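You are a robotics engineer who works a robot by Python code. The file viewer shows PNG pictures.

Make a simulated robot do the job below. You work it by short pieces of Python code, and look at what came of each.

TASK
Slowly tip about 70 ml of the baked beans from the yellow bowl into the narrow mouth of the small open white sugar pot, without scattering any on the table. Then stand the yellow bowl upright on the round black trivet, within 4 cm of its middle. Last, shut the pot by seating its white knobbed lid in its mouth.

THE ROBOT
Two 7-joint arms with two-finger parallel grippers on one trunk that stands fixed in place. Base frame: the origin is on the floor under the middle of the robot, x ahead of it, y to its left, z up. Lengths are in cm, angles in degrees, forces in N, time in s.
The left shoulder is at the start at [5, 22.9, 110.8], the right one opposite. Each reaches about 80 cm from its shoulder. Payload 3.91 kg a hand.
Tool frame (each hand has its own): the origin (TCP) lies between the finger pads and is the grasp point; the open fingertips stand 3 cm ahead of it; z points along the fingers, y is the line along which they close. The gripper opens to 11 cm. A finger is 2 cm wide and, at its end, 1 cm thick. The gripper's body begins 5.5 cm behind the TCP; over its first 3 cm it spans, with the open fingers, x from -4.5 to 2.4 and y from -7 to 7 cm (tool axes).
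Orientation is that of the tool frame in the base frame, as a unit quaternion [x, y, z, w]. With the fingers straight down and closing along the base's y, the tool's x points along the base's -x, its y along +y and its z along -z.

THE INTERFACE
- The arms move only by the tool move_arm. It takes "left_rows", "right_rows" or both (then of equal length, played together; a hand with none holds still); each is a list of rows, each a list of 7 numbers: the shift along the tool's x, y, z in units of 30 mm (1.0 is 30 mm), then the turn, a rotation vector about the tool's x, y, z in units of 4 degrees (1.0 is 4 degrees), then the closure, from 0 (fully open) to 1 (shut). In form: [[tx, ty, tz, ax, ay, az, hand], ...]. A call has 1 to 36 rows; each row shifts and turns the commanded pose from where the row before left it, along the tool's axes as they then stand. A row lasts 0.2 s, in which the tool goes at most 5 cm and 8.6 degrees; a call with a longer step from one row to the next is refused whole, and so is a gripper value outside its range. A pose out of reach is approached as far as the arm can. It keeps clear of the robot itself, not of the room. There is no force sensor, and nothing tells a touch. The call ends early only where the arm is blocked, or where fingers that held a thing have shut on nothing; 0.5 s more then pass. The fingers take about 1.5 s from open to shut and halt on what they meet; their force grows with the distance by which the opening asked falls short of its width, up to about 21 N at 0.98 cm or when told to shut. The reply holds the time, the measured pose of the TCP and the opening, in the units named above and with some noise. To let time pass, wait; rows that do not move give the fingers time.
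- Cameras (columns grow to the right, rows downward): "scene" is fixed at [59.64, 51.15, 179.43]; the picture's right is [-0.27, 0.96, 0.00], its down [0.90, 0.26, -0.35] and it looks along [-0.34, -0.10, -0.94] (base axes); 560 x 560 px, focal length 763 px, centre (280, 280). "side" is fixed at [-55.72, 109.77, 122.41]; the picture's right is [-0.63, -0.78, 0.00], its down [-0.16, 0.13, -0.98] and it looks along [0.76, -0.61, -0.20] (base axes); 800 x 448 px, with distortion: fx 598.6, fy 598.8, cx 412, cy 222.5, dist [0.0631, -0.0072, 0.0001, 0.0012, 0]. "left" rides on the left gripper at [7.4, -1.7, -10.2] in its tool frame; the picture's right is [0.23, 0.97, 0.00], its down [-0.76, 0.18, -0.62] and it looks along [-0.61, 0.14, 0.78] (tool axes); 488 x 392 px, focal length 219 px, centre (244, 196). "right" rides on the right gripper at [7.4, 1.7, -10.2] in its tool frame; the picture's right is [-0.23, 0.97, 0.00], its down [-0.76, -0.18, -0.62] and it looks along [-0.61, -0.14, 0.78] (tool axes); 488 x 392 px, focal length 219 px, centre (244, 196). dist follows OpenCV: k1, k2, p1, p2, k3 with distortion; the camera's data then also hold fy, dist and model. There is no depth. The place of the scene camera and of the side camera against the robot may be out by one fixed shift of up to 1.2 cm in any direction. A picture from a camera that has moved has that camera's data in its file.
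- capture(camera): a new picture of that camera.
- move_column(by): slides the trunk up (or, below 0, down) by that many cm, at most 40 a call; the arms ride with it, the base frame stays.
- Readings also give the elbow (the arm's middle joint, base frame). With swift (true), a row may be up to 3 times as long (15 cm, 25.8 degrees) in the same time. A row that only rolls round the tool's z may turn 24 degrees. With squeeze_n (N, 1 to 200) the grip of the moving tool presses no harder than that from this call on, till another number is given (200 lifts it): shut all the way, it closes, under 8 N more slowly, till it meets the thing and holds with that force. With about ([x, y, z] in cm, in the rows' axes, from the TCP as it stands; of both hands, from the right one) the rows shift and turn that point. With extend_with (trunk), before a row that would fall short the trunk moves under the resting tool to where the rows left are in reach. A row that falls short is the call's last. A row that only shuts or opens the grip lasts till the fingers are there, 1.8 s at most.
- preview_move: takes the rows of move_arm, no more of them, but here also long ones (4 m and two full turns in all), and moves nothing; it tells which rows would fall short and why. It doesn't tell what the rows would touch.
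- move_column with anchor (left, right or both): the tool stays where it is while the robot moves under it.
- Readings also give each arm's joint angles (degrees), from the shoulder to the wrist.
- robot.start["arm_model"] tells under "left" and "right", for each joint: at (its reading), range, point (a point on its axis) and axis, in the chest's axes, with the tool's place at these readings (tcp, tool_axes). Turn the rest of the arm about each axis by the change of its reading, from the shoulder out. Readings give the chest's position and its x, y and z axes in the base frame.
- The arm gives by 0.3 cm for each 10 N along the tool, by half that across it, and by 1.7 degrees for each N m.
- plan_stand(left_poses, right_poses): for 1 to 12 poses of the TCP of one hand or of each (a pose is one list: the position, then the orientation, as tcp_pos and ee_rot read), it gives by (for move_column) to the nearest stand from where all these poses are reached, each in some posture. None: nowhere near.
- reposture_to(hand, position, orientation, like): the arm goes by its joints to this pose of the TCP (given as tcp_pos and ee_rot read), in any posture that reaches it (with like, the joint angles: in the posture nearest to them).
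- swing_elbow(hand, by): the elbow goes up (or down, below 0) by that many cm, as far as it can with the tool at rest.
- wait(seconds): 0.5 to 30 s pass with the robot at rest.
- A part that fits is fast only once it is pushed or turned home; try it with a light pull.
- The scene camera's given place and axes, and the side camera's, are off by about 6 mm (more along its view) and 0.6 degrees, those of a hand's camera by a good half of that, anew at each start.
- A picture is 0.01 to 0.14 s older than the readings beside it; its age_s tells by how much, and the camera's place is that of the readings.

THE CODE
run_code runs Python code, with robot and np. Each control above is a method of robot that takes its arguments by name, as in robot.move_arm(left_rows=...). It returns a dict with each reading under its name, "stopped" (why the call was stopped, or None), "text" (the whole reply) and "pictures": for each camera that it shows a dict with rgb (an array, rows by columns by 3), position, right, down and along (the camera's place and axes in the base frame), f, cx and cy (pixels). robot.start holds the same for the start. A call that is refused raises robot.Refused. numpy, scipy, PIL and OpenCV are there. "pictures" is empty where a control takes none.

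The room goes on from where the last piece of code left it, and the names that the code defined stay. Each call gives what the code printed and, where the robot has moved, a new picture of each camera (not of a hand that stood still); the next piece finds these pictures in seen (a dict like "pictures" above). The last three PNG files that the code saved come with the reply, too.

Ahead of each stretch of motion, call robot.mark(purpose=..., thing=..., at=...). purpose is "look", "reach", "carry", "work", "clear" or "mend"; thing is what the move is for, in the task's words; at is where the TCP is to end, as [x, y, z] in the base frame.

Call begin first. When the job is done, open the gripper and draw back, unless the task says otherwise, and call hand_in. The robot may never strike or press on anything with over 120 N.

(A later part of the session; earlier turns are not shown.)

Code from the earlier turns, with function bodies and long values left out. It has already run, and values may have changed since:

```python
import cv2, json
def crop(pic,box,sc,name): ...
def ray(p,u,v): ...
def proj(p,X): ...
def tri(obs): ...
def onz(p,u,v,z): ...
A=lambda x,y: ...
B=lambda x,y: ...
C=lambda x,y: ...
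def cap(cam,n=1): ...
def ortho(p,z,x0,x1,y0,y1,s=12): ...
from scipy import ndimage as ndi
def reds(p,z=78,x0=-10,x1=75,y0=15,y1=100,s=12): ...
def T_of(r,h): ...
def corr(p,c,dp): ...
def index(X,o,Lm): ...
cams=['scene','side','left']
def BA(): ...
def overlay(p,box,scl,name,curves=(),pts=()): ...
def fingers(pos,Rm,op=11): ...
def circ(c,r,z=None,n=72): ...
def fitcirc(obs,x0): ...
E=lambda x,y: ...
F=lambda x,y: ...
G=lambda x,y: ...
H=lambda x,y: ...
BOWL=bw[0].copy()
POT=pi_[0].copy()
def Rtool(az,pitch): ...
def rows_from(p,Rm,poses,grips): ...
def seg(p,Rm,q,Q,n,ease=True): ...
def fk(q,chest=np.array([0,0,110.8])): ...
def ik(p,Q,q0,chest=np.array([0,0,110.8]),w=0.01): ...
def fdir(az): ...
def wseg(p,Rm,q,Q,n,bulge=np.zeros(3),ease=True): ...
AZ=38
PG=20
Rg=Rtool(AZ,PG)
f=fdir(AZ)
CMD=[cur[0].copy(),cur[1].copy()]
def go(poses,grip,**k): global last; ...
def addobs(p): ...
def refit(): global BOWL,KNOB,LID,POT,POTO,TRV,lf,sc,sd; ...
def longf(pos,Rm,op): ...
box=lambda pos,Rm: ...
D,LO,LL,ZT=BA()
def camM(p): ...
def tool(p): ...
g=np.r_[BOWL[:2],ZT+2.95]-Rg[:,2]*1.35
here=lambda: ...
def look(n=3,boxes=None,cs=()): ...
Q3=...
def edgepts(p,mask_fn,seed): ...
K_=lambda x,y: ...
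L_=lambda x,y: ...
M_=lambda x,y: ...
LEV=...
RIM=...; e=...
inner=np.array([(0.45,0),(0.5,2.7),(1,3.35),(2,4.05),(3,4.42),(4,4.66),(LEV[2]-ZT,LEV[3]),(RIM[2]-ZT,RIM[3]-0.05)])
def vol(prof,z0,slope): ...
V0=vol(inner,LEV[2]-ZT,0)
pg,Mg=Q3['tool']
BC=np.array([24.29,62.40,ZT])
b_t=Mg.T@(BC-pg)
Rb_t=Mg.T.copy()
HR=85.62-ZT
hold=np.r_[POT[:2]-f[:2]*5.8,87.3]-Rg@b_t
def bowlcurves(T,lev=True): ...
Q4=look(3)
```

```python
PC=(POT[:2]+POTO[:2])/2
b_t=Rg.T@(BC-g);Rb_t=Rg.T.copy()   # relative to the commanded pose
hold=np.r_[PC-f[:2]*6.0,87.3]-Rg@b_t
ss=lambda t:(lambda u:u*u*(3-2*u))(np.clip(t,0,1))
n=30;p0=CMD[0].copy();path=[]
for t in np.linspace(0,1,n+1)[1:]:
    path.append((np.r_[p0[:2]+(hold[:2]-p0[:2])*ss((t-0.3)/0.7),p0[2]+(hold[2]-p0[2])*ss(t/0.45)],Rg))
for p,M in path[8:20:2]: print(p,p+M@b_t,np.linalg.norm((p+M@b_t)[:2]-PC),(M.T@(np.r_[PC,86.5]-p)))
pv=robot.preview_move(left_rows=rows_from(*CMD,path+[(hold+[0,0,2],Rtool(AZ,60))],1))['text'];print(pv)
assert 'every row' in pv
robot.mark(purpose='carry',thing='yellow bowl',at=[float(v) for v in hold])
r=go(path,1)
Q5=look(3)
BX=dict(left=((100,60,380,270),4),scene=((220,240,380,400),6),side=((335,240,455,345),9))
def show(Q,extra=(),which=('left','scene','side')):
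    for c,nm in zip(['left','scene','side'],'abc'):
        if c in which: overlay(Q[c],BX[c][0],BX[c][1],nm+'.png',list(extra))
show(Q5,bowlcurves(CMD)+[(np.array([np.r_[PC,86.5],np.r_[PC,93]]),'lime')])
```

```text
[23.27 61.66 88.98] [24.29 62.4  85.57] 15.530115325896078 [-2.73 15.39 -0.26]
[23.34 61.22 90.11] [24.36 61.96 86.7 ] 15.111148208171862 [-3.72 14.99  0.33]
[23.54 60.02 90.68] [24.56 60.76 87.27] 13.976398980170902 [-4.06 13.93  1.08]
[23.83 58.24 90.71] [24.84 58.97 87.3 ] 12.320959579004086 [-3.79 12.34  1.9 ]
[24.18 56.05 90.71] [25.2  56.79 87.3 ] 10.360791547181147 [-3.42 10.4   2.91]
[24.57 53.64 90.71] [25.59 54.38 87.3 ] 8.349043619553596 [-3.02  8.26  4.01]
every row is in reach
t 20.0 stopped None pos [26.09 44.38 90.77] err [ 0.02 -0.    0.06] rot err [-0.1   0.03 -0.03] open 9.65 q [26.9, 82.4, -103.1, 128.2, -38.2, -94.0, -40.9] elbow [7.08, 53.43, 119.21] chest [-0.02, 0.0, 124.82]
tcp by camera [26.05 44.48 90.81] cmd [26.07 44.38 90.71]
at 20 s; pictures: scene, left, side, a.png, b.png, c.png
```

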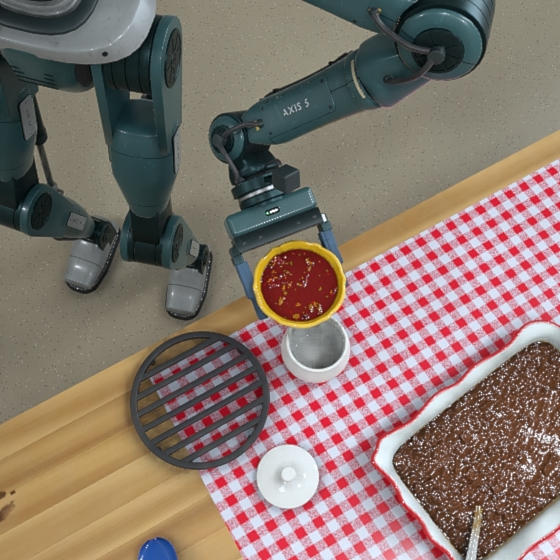

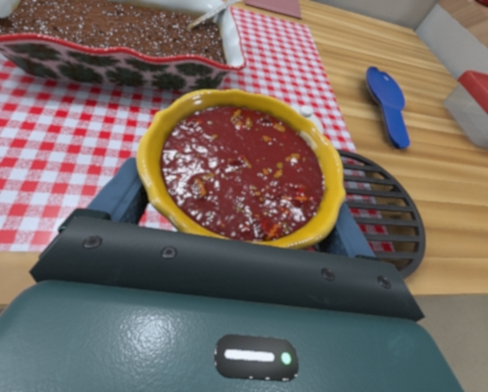

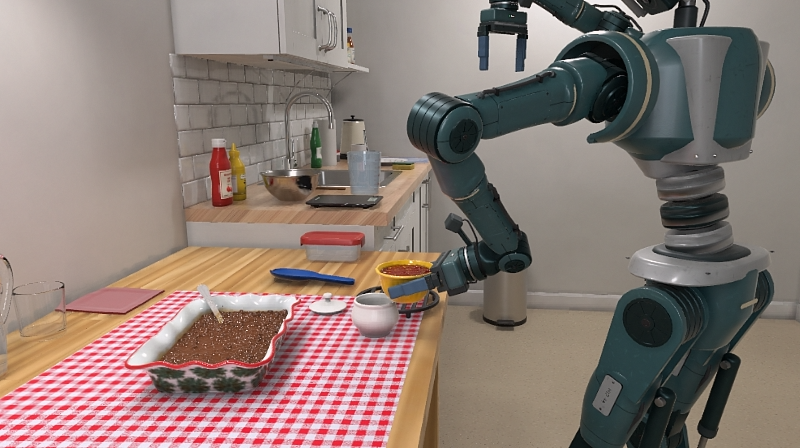

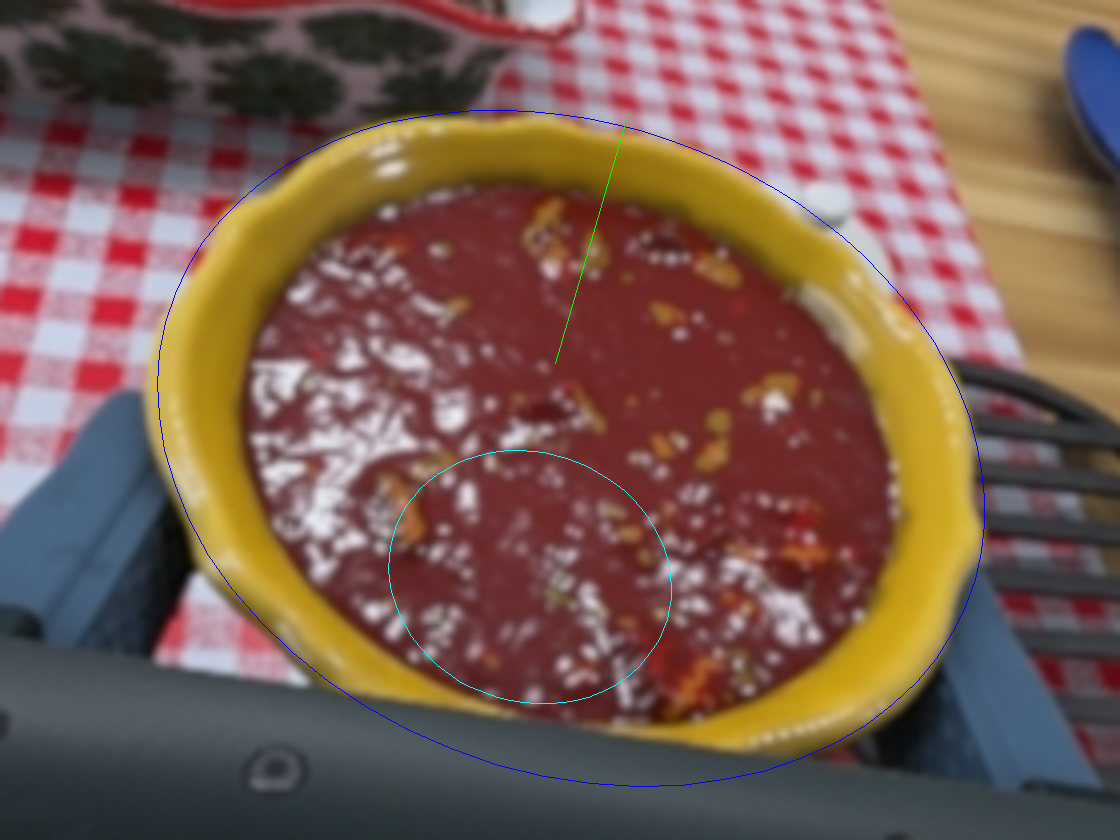

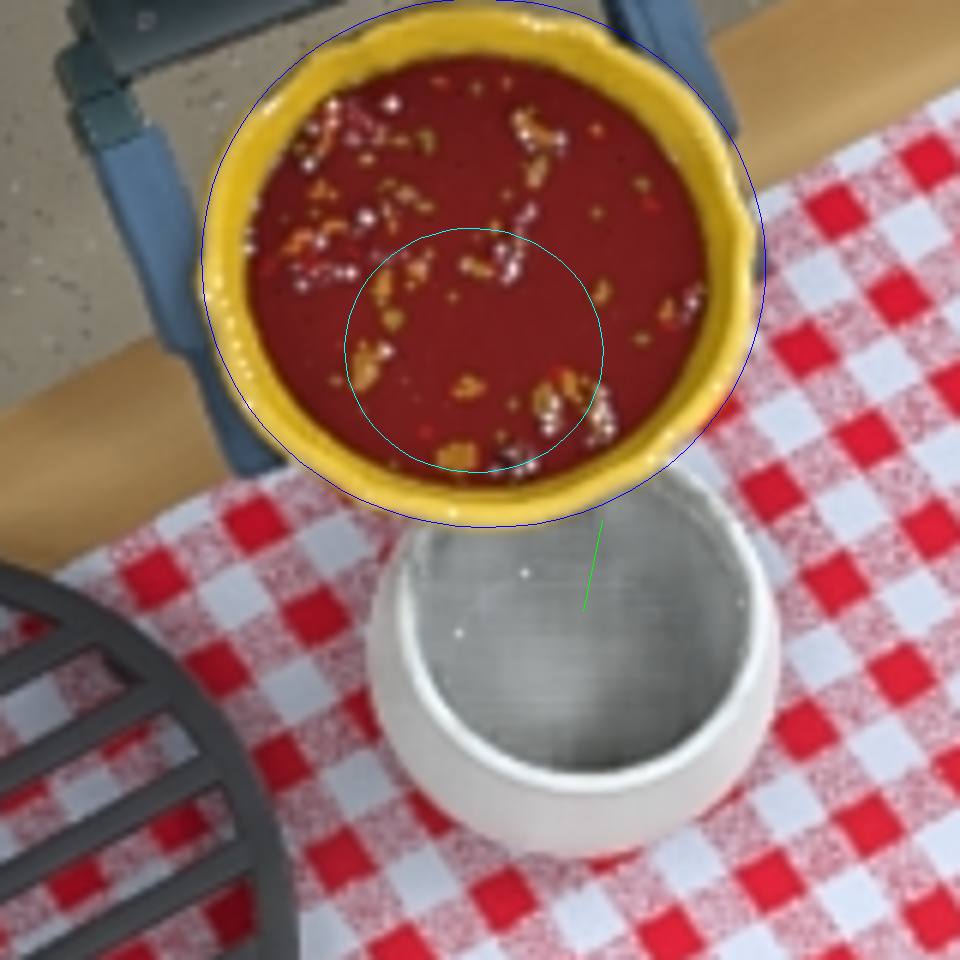

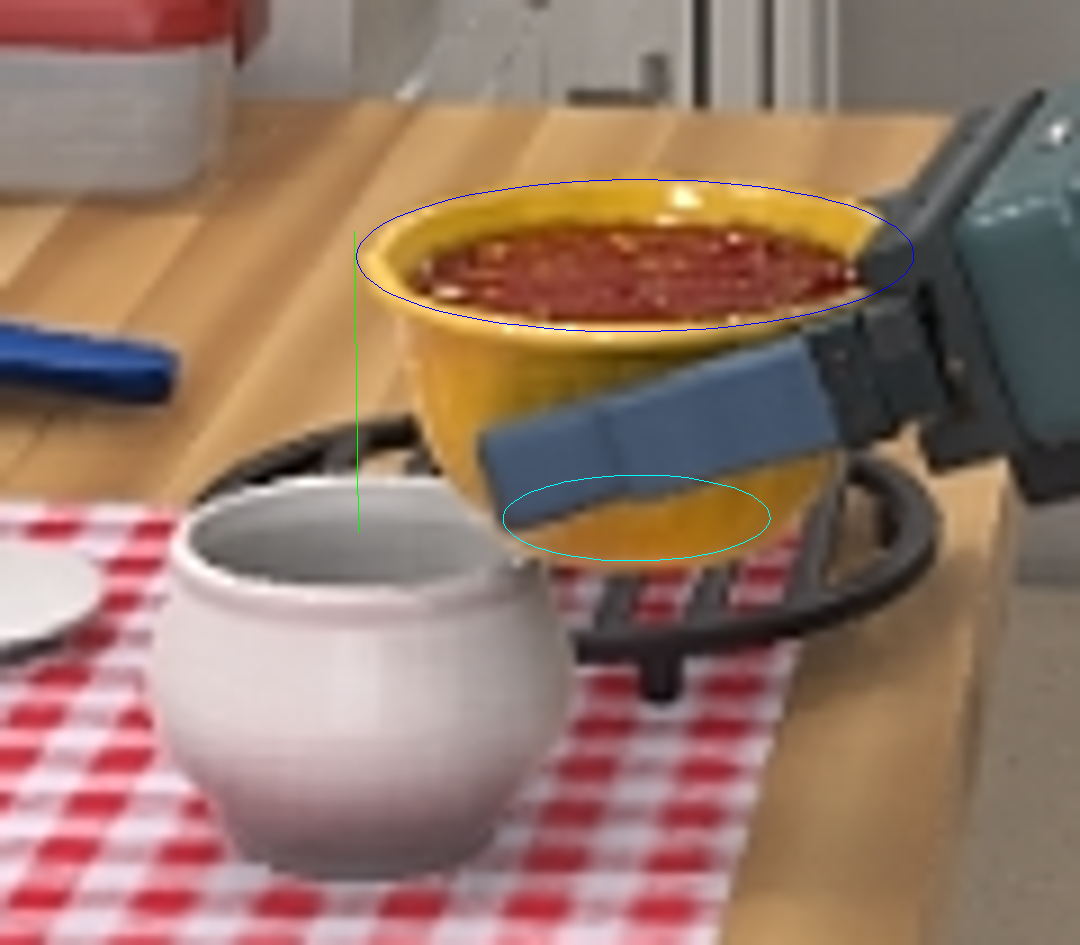

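```python
outer=np.array([(0,0),(0.01,2.8),(0.5,3.35),(1,3.8),(2,4.42),(3,4.76),(4,4.97),(4.7,5.12),(5.5,5.65)])
hh=np.r_[np.linspace(0,0.01,20),np.linspace(0.01,5.5,80)];rr=np.interp(hh,*outer.T)
RL=5.55;LS=-0.45
def lipz(ph,cl=0.78):
    c,s=np.cos(np.radians(ph)),np.sin(np.radians(ph));dr,dh=rr-RL,hh-HR
    S_=LS+dr*c+dh*s;V_=-dr*s+dh*c
    for z in np.arange(93.0,87.5,-0.01):
        d=np.hypot(np.maximum(np.abs(S_+3.7)-0.2,0),z+V_-86.52).min()
        if d<cl: return z
    return 87.5
lip_t=b_t+Rb_t@(f*RL+[0,0,HR])
def pour_pose(ph):
    M=Rtool(AZ,PG+ph);return (np.r_[PC+f[:2]*LS,lipz(ph)]-M@lip_t,M)
print([(p,round(lipz(p),2)) for p in (0,5,10,15,20,30,40)],pour_pose(0)[0],CMD[0])
PH=0
def tilt(to,rate):
    global PH
    n=max(1,int(np.ceil(abs(to-PH)/rate/0.2)));r=go([pour_pose(a) for a in np.linspace(PH,to,n+1)[1:]],1);PH=to;return r
robot.mark(purpose='work',thing='baked beans from the yellow bowl into the sugar pot',at=[float(v) for v in pour_pose(18)[0]])
tilt(8,3)
Q6=look(1);show(Q6)
```

```text
[(0, np.float64(92.99)), (5, np.float64(92.73)), (10, np.float64(92.38)), (15, np.float64(91.83)), (20, np.float64(91.32)), (30, np.float64(90.37)), (40, np.float64(89.51))] [26.07 44.38 90.7 ] [26.07 44.38 90.71]
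t 23.0 stopped None pos [26.   44.19 91.22] err [ 0.13 -0.04 -0.01] rot err [0.2  0.14 0.16] open 9.65 q [28.6, 87.4, -101.2, 132.8, -31.3, -86.2, -43.7] elbow [6.32, 53.97, 121.63] chest [-0.02, 0.0, 124.82]
tcp by camera [25.87 44.23 91.12] cmd [25.87 44.23 91.23]
at 24 s; pictures: scene, left, side, a.png, b.png, c.png
```

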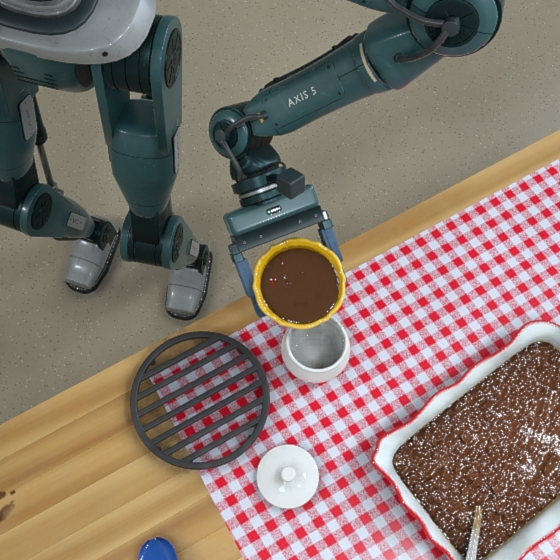

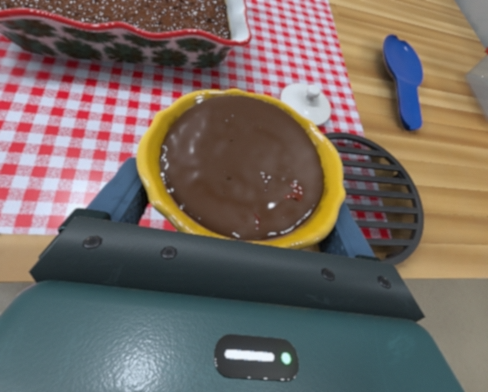

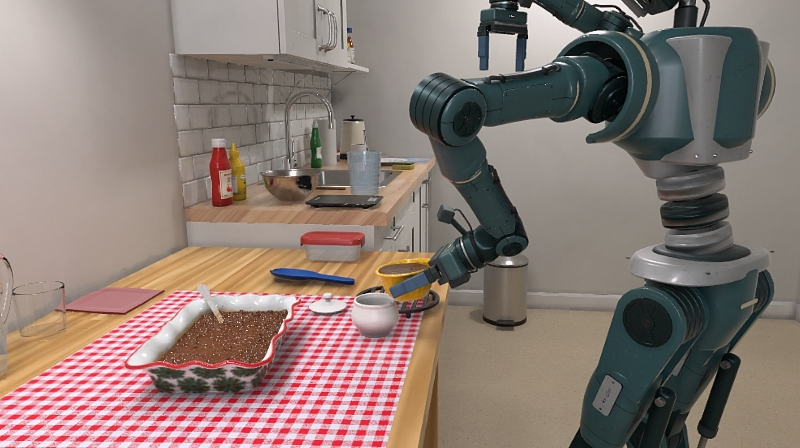

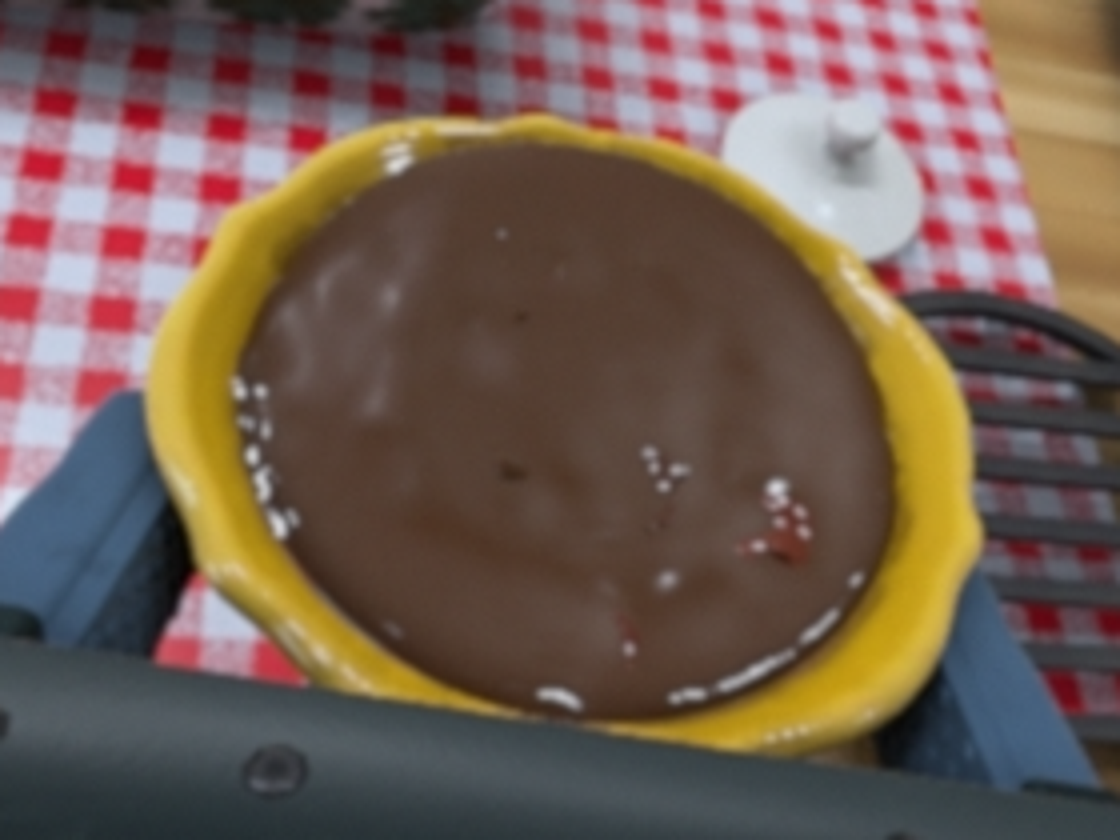

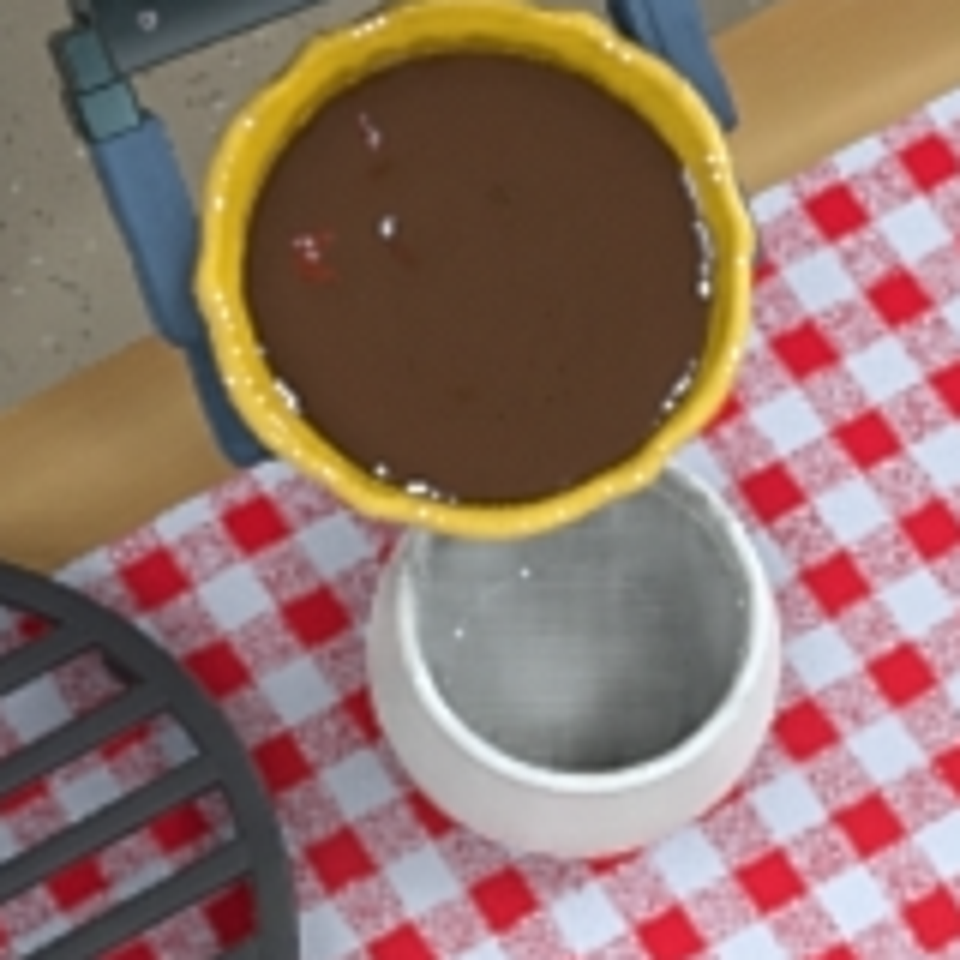

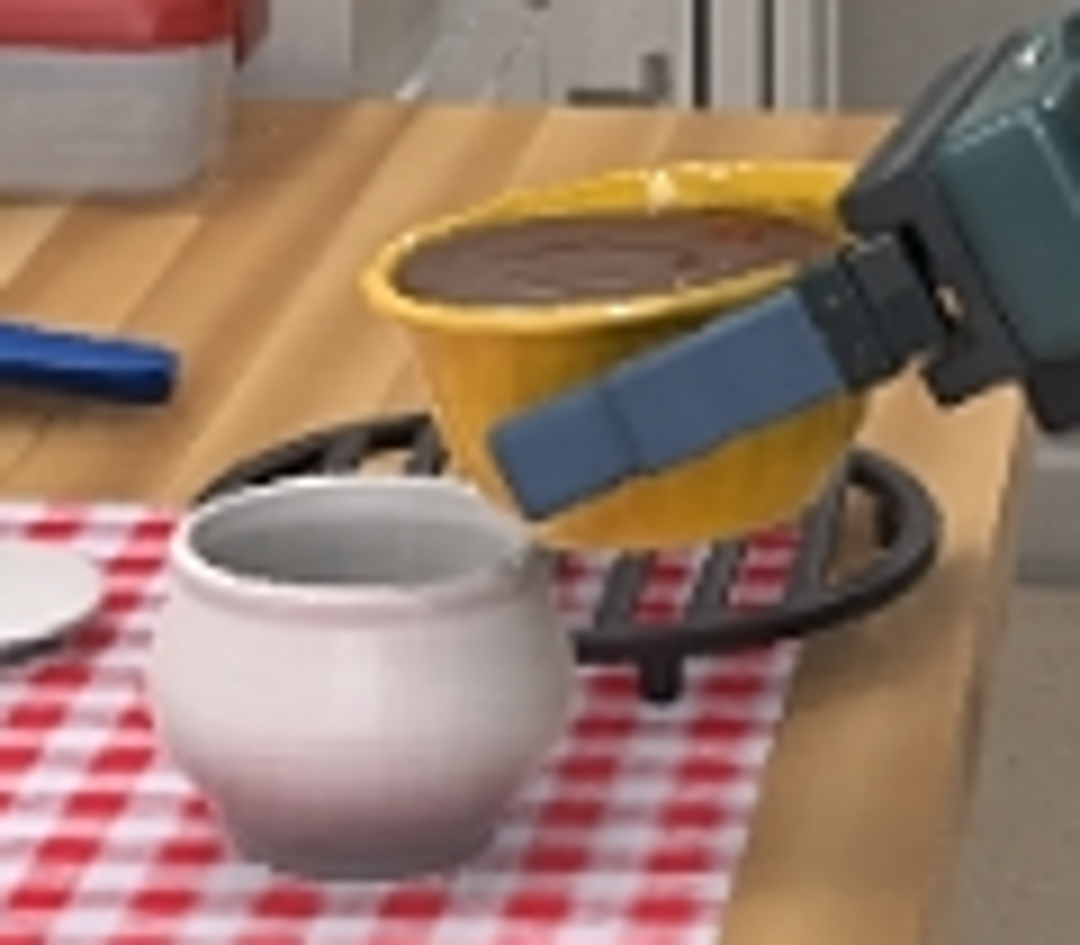

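```python
tilt(11,2)
Q7=look(1);show(Q7)
```

```text
t 29.7 stopped None pos [25.87 44.19 91.46] err [ 0.05 -0.    0.13] rot err [-0.08  0.2  -0.06] open 9.65 q [29.3, 89.6, -100.3, 134.6, -28.1, -82.7, -44.8] elbow [5.92, 53.84, 122.88] chest [-0.02, 0.0, 124.82]
tcp by camera [25.68 44.28 91.51] cmd [25.82 44.19 91.33]
at 30 s; pictures: scene, left, side, a.png, b.png, c.png
```

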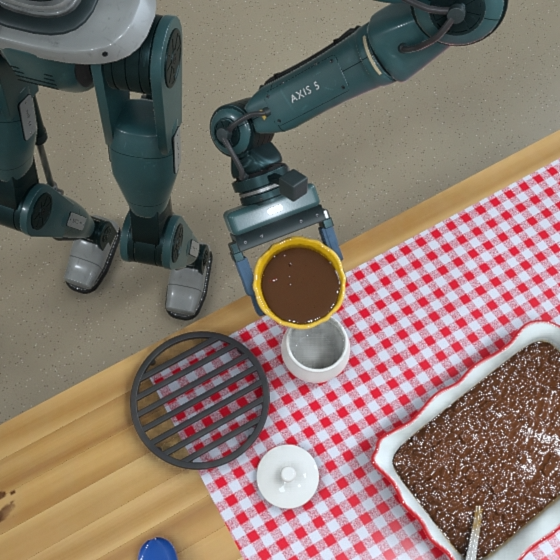

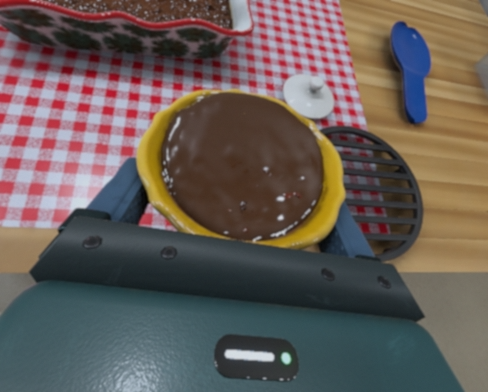

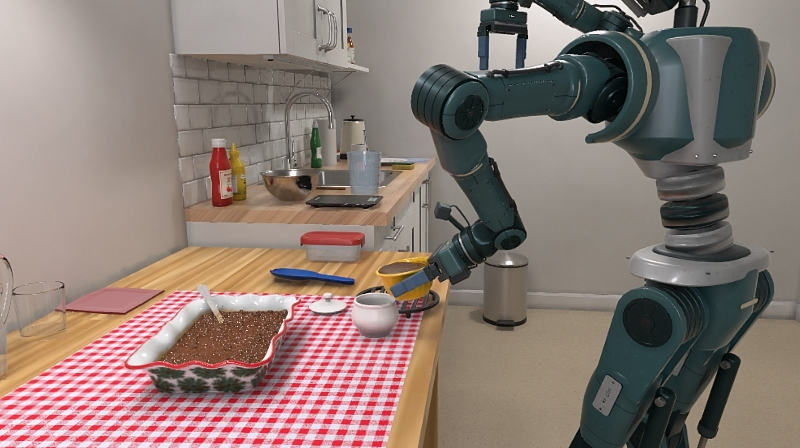

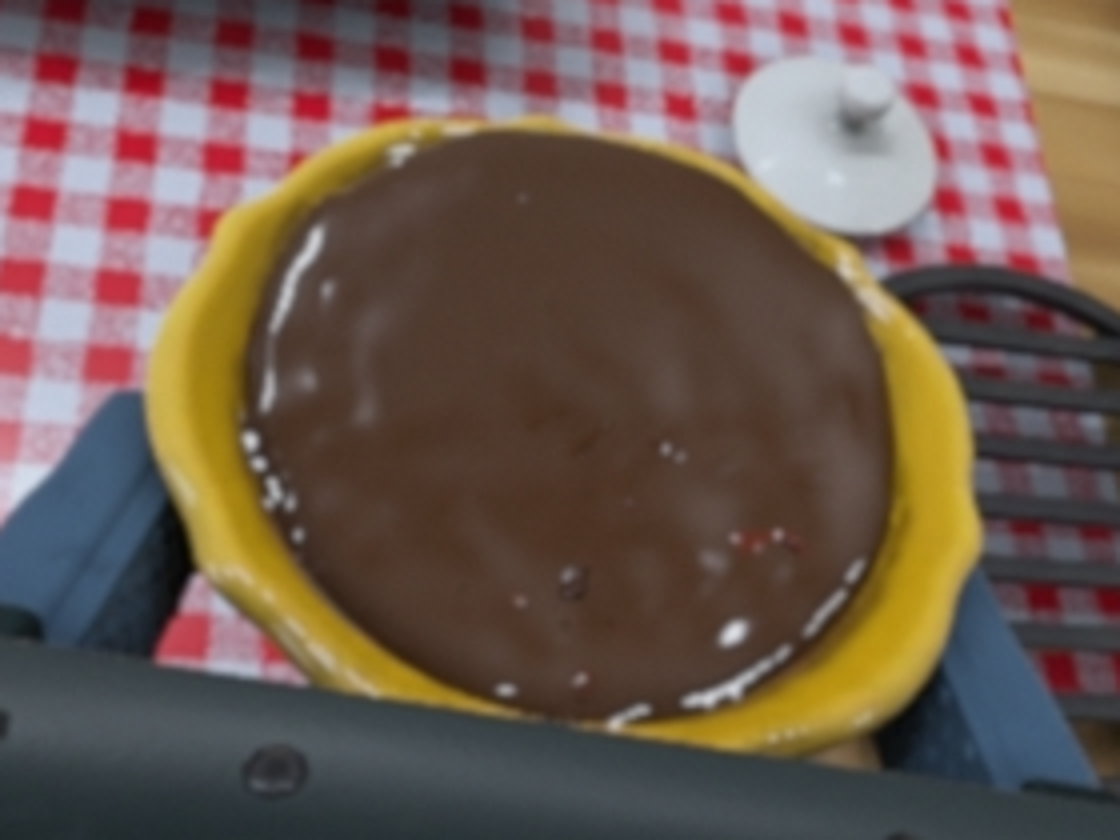

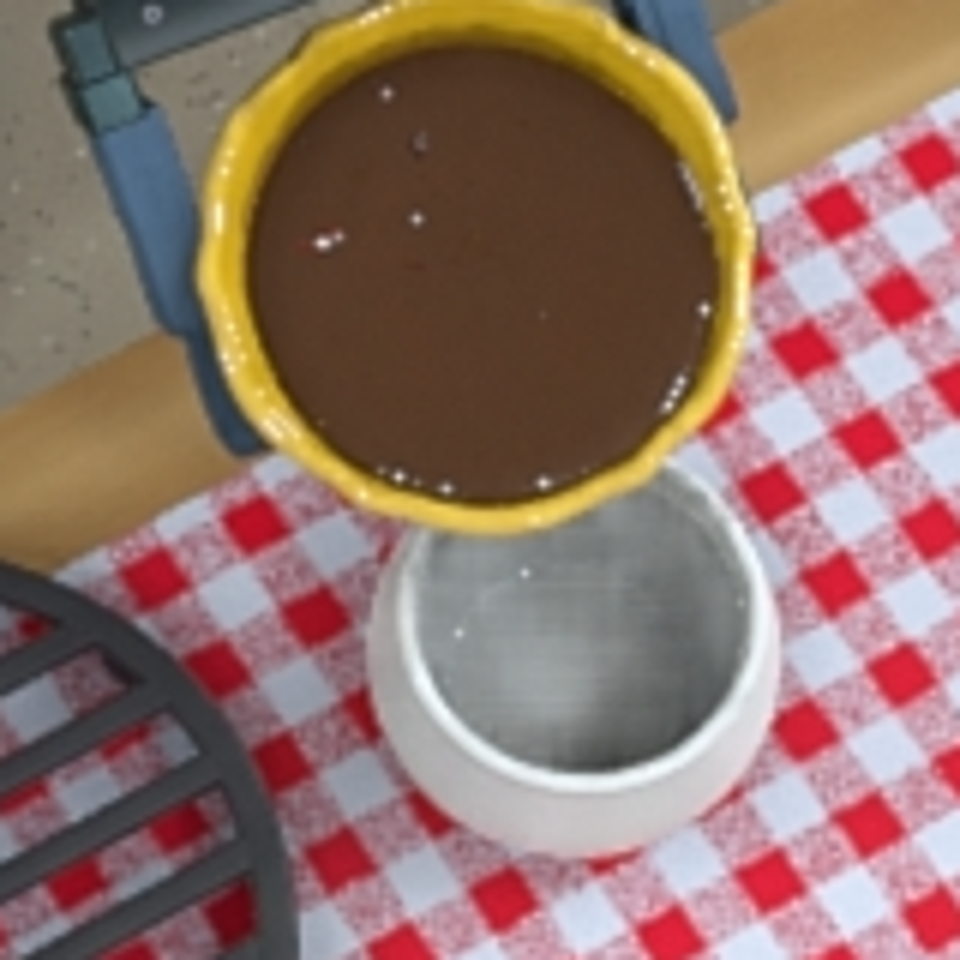

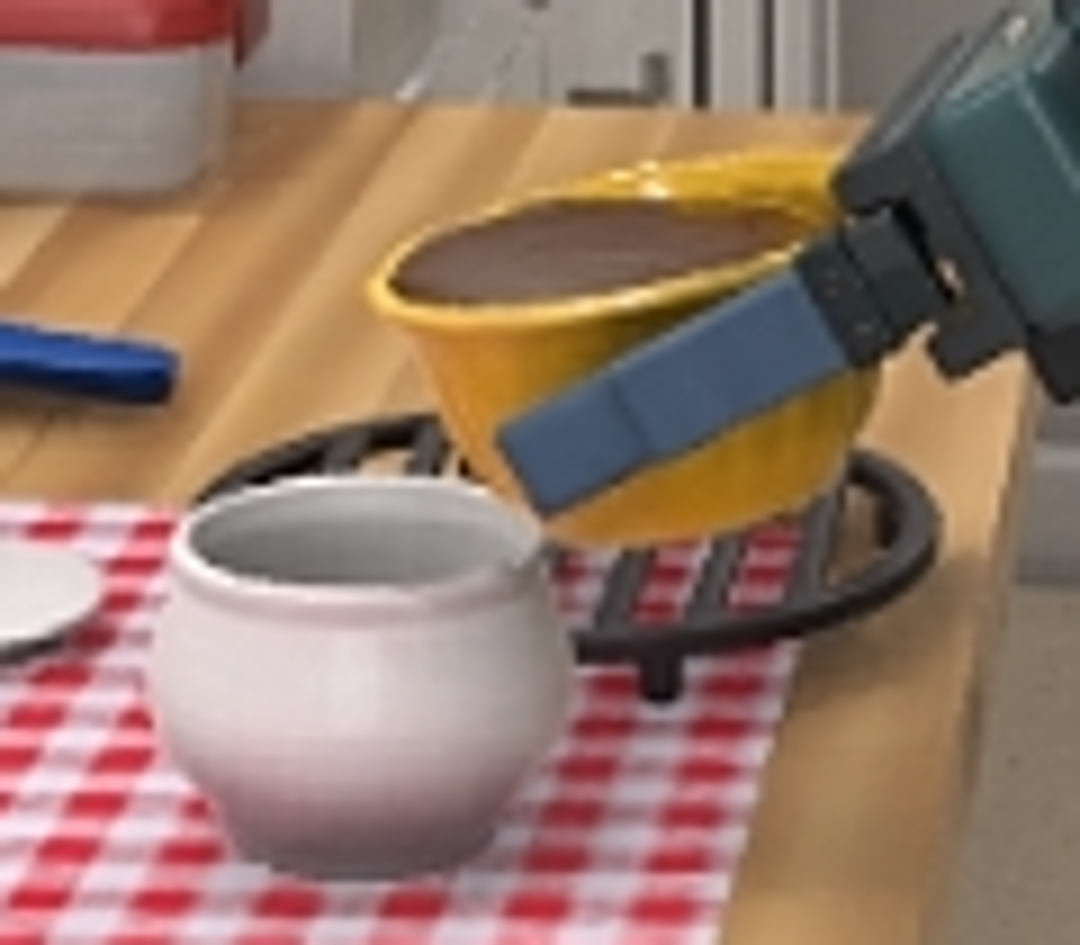

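```python
def tilt(to,rate,ls=None):
    global PH,LS
    n=max(1,int(np.ceil(abs(to-PH)/rate/0.2)));l0=LS;l1=LS if ls is None else ls;ps=[]
    for t in np.linspace(0,1,n+1)[1:]:
        LS=l0+(l1-l0)*ss(t);ps.append(pour_pose(PH+(to-PH)*t))
    r=go(ps,1);PH=to;return r
tilt(14,1.7,0.4)
Q8=look(1);show(Q8)
```

```text
t 36.7 stopped None pos [26.53 44.77 91.57] err [ 0.07  0.08 -0.  ] rot err [ 0.13  0.21 -0.1 ] open 9.65 q [30.8, 91.8, -98.3, 134.8, -23.5, -77.7, -46.9] elbow [5.16, 53.65, 123.67] chest [-0.03, 0.0, 124.81]
tcp by camera [26.47 44.59 91.63] cmd [26.46 44.69 91.57]
at 37 s; pictures: scene, left, side, a.png, b.png, c.png
```

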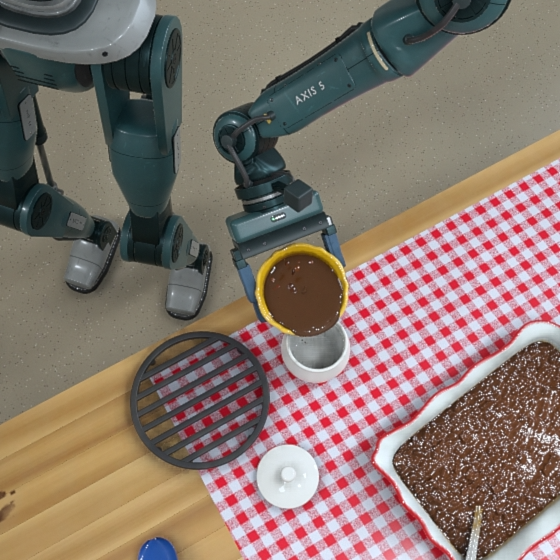

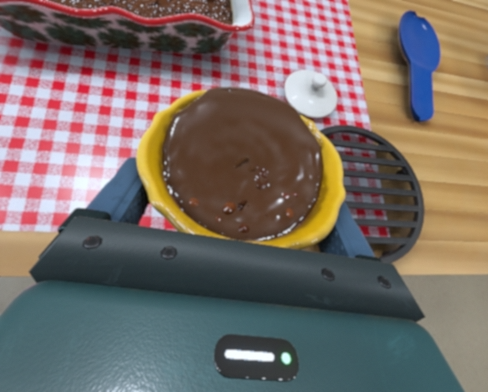

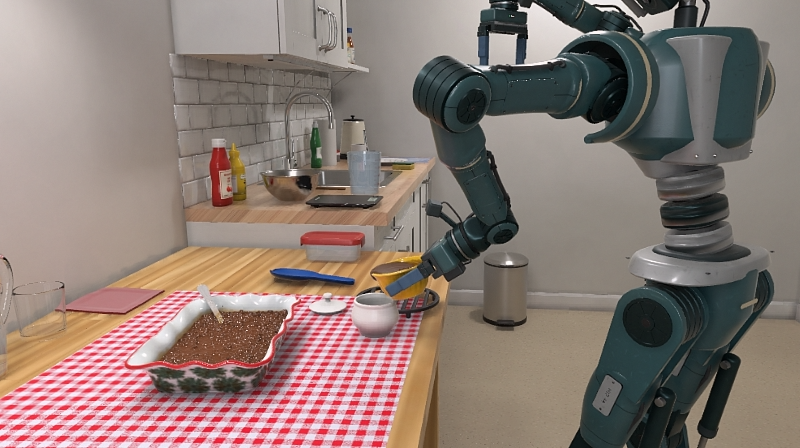

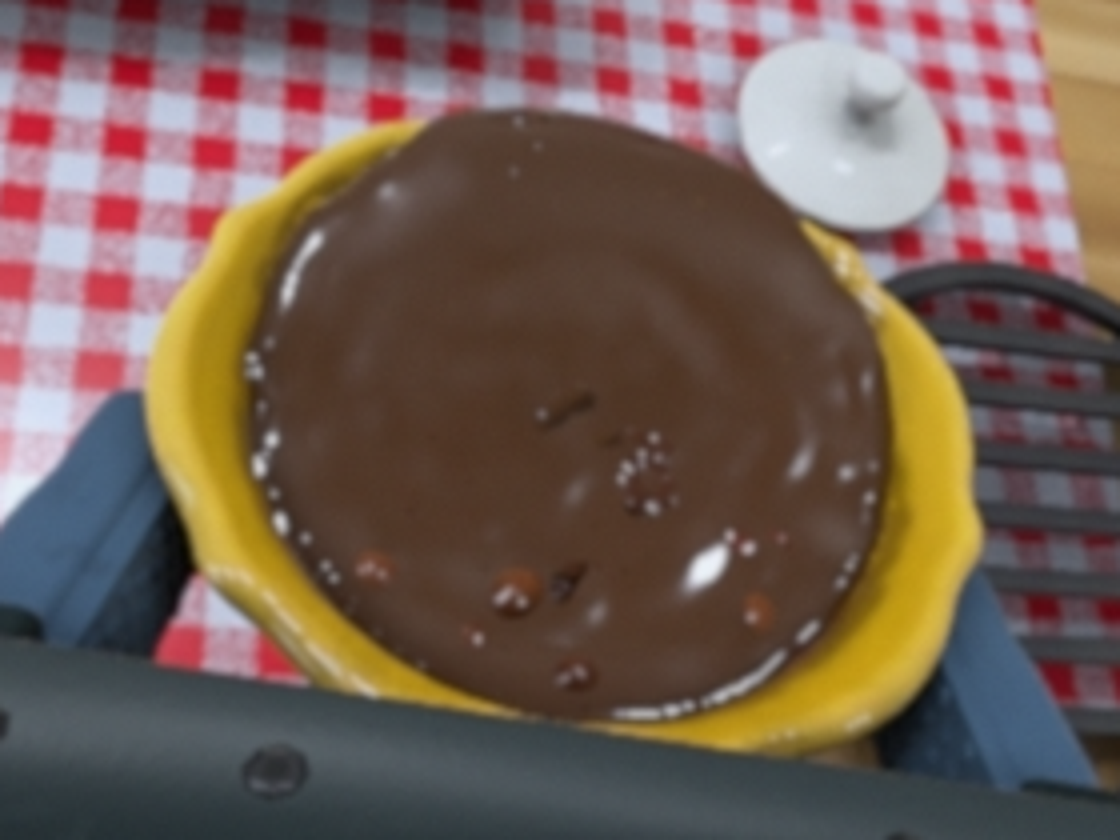

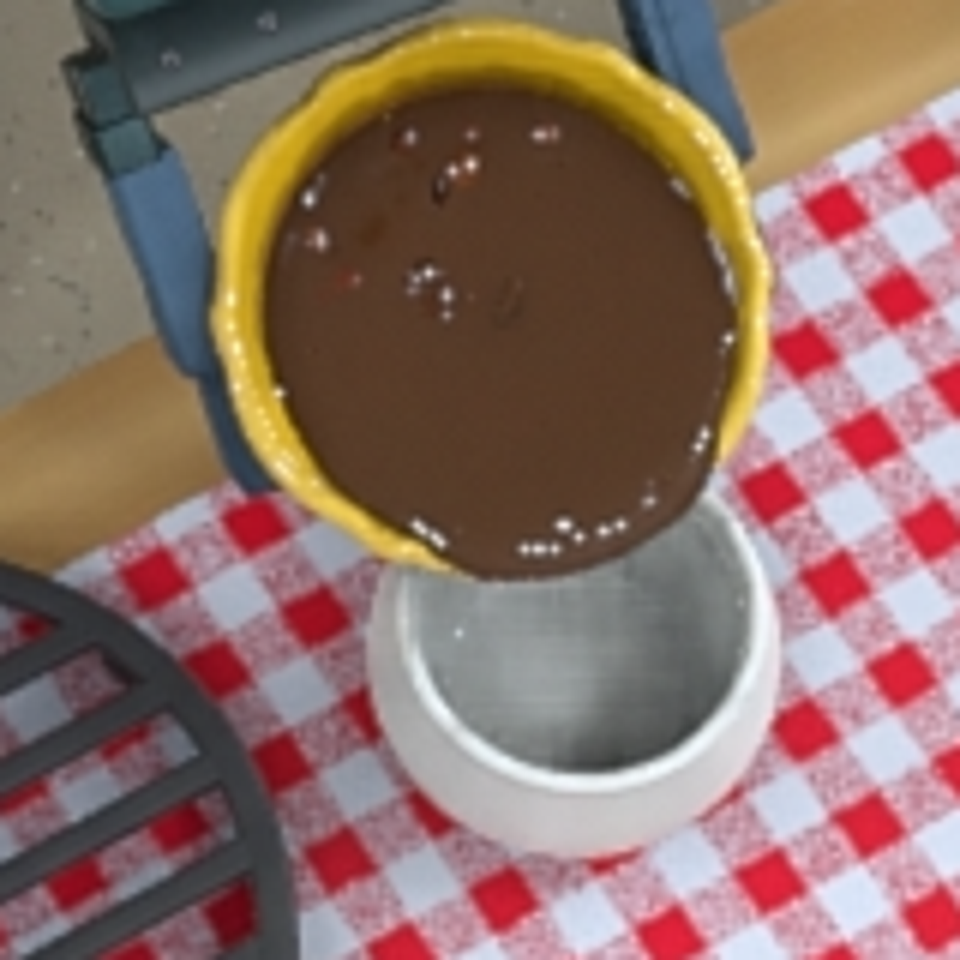

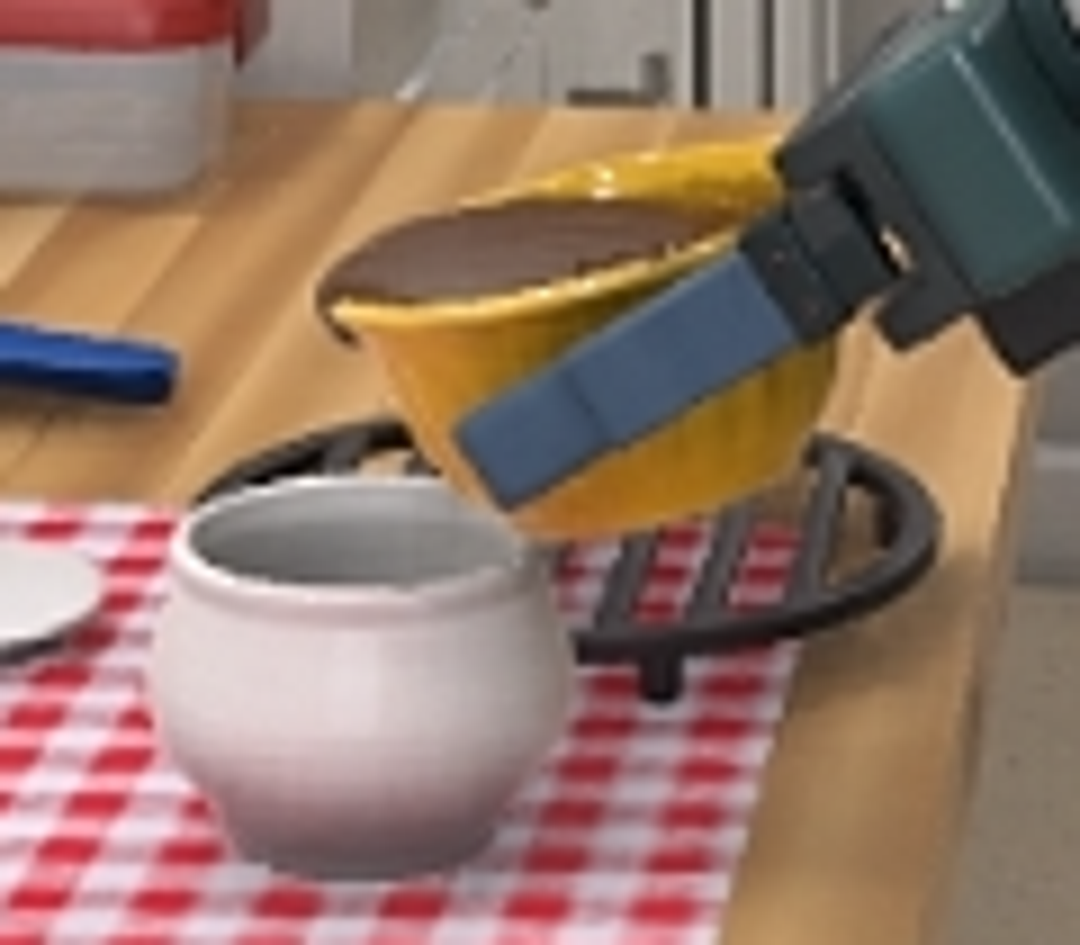

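```python
Q9=look(1);show(Q9)
```

```text
tcp by camera [26.46 44.59 91.63] cmd [26.46 44.69 91.57]
at 42 s; pictures: a.png, b.png, c.png
```

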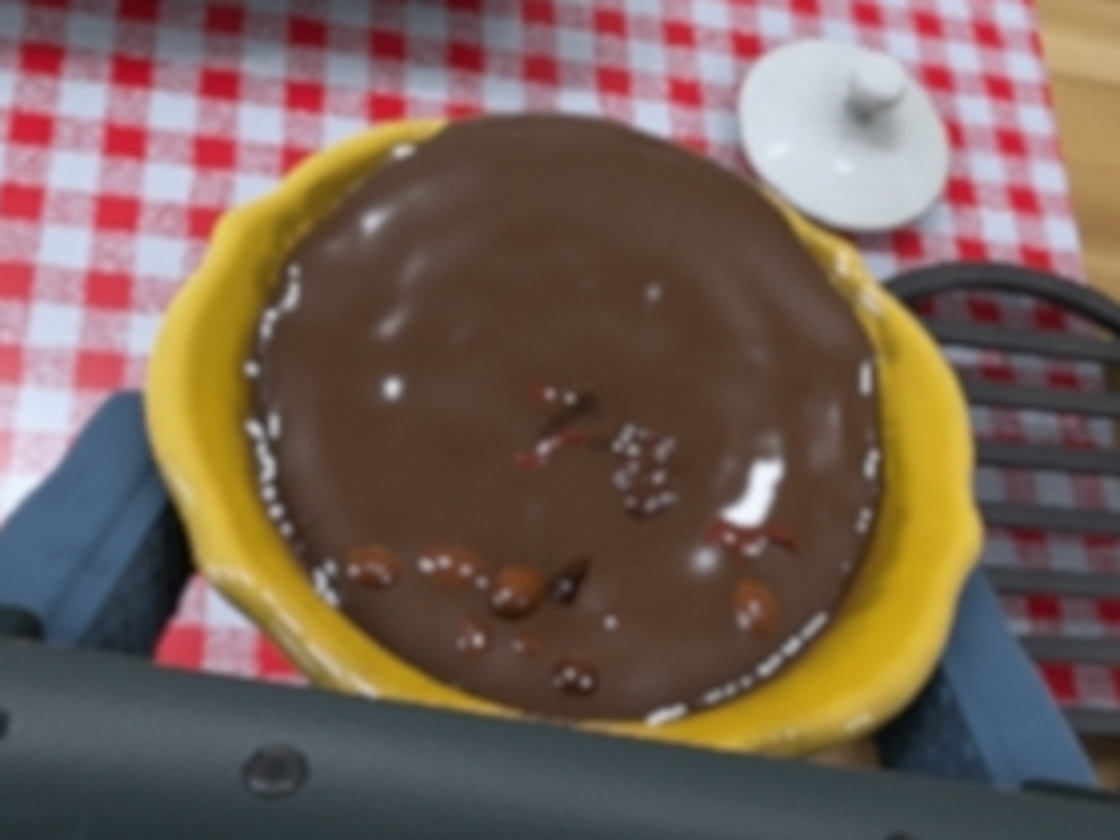

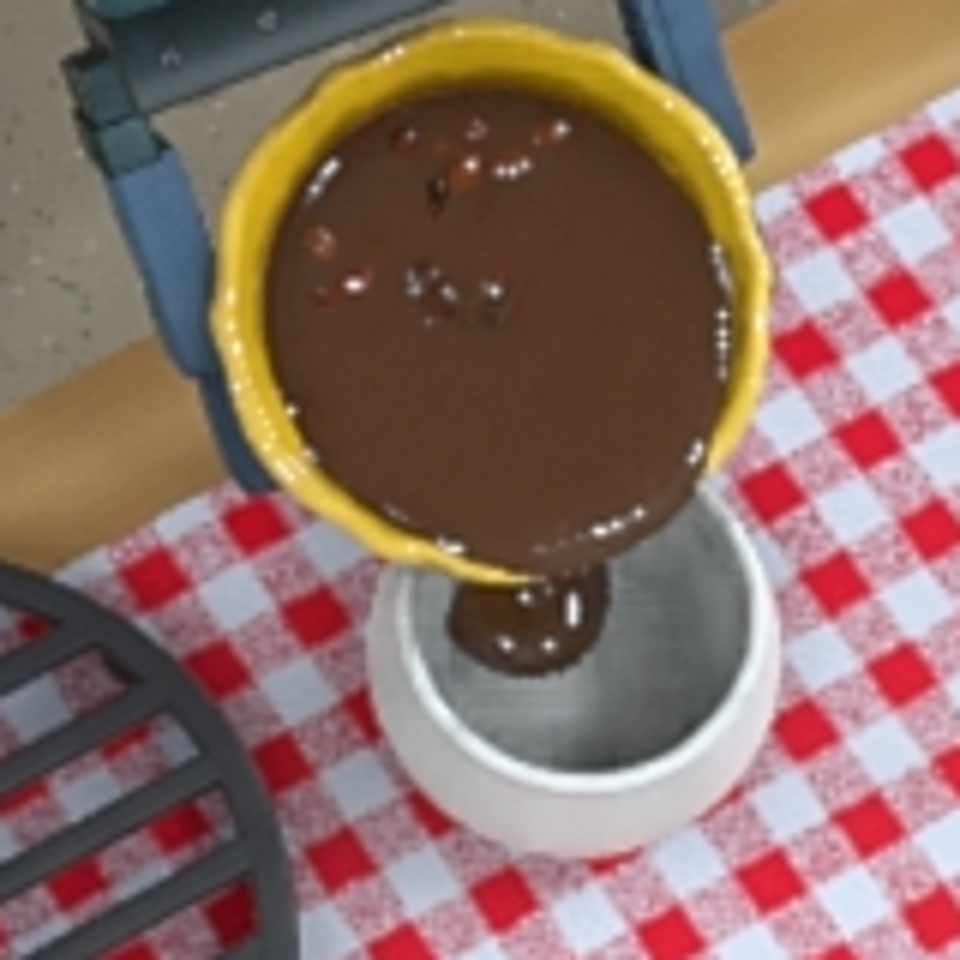

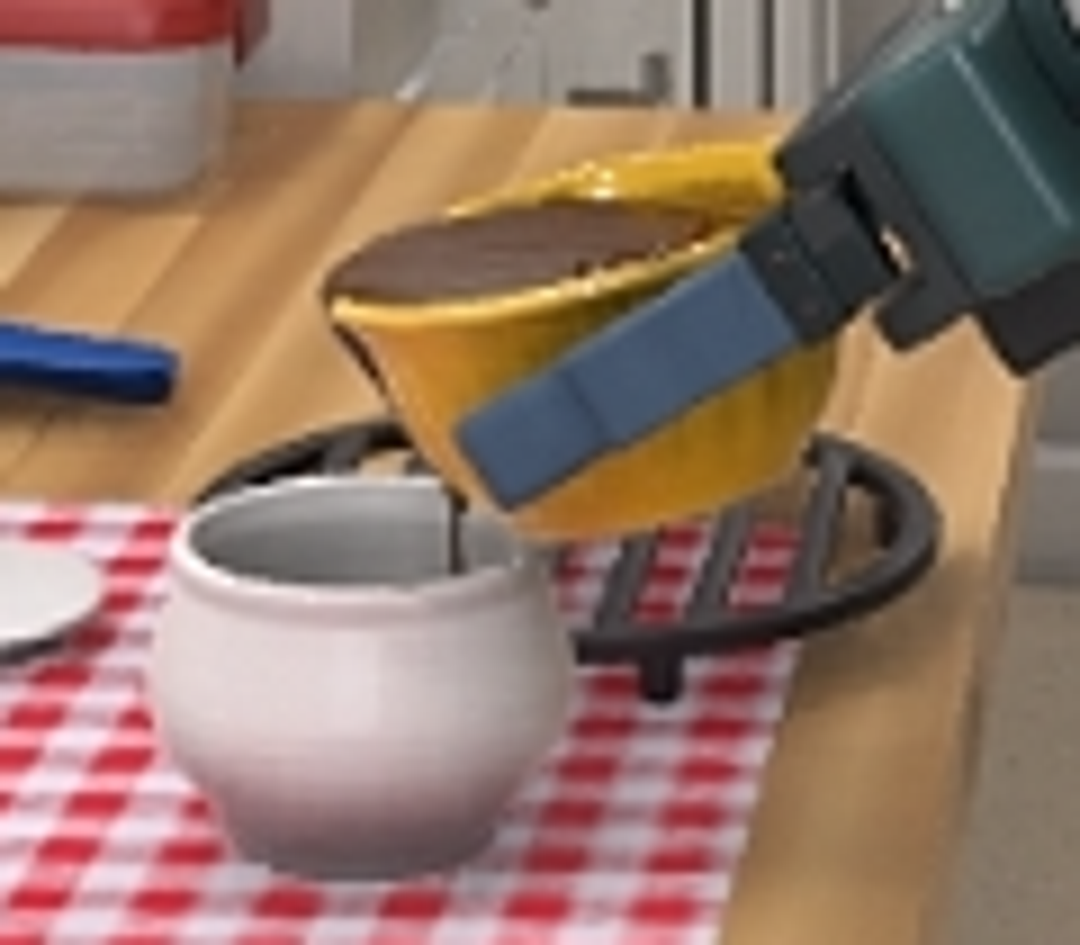

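```python
tilt(17.5,1.0,1.1)
Q10=look(1);show(Q10)
```

```text
t 49.3 stopped None pos [27.   44.93 91.78] err [ 0.01 -0.18  0.07] rot err [ 0.19  0.25 -0.01] open 9.65 q [32.2, 94.0, -96.4, 135.0, -18.2, -72.8, -49.5] elbow [4.63, 53.83, 124.88] chest [-0.02, 0.0, 124.82]
tcp by camera [27.04 45.12 91.75] cmd [26.99 45.11 91.71]
at 50 s; pictures: scene, left, side, a.png, b.png, c.png
```

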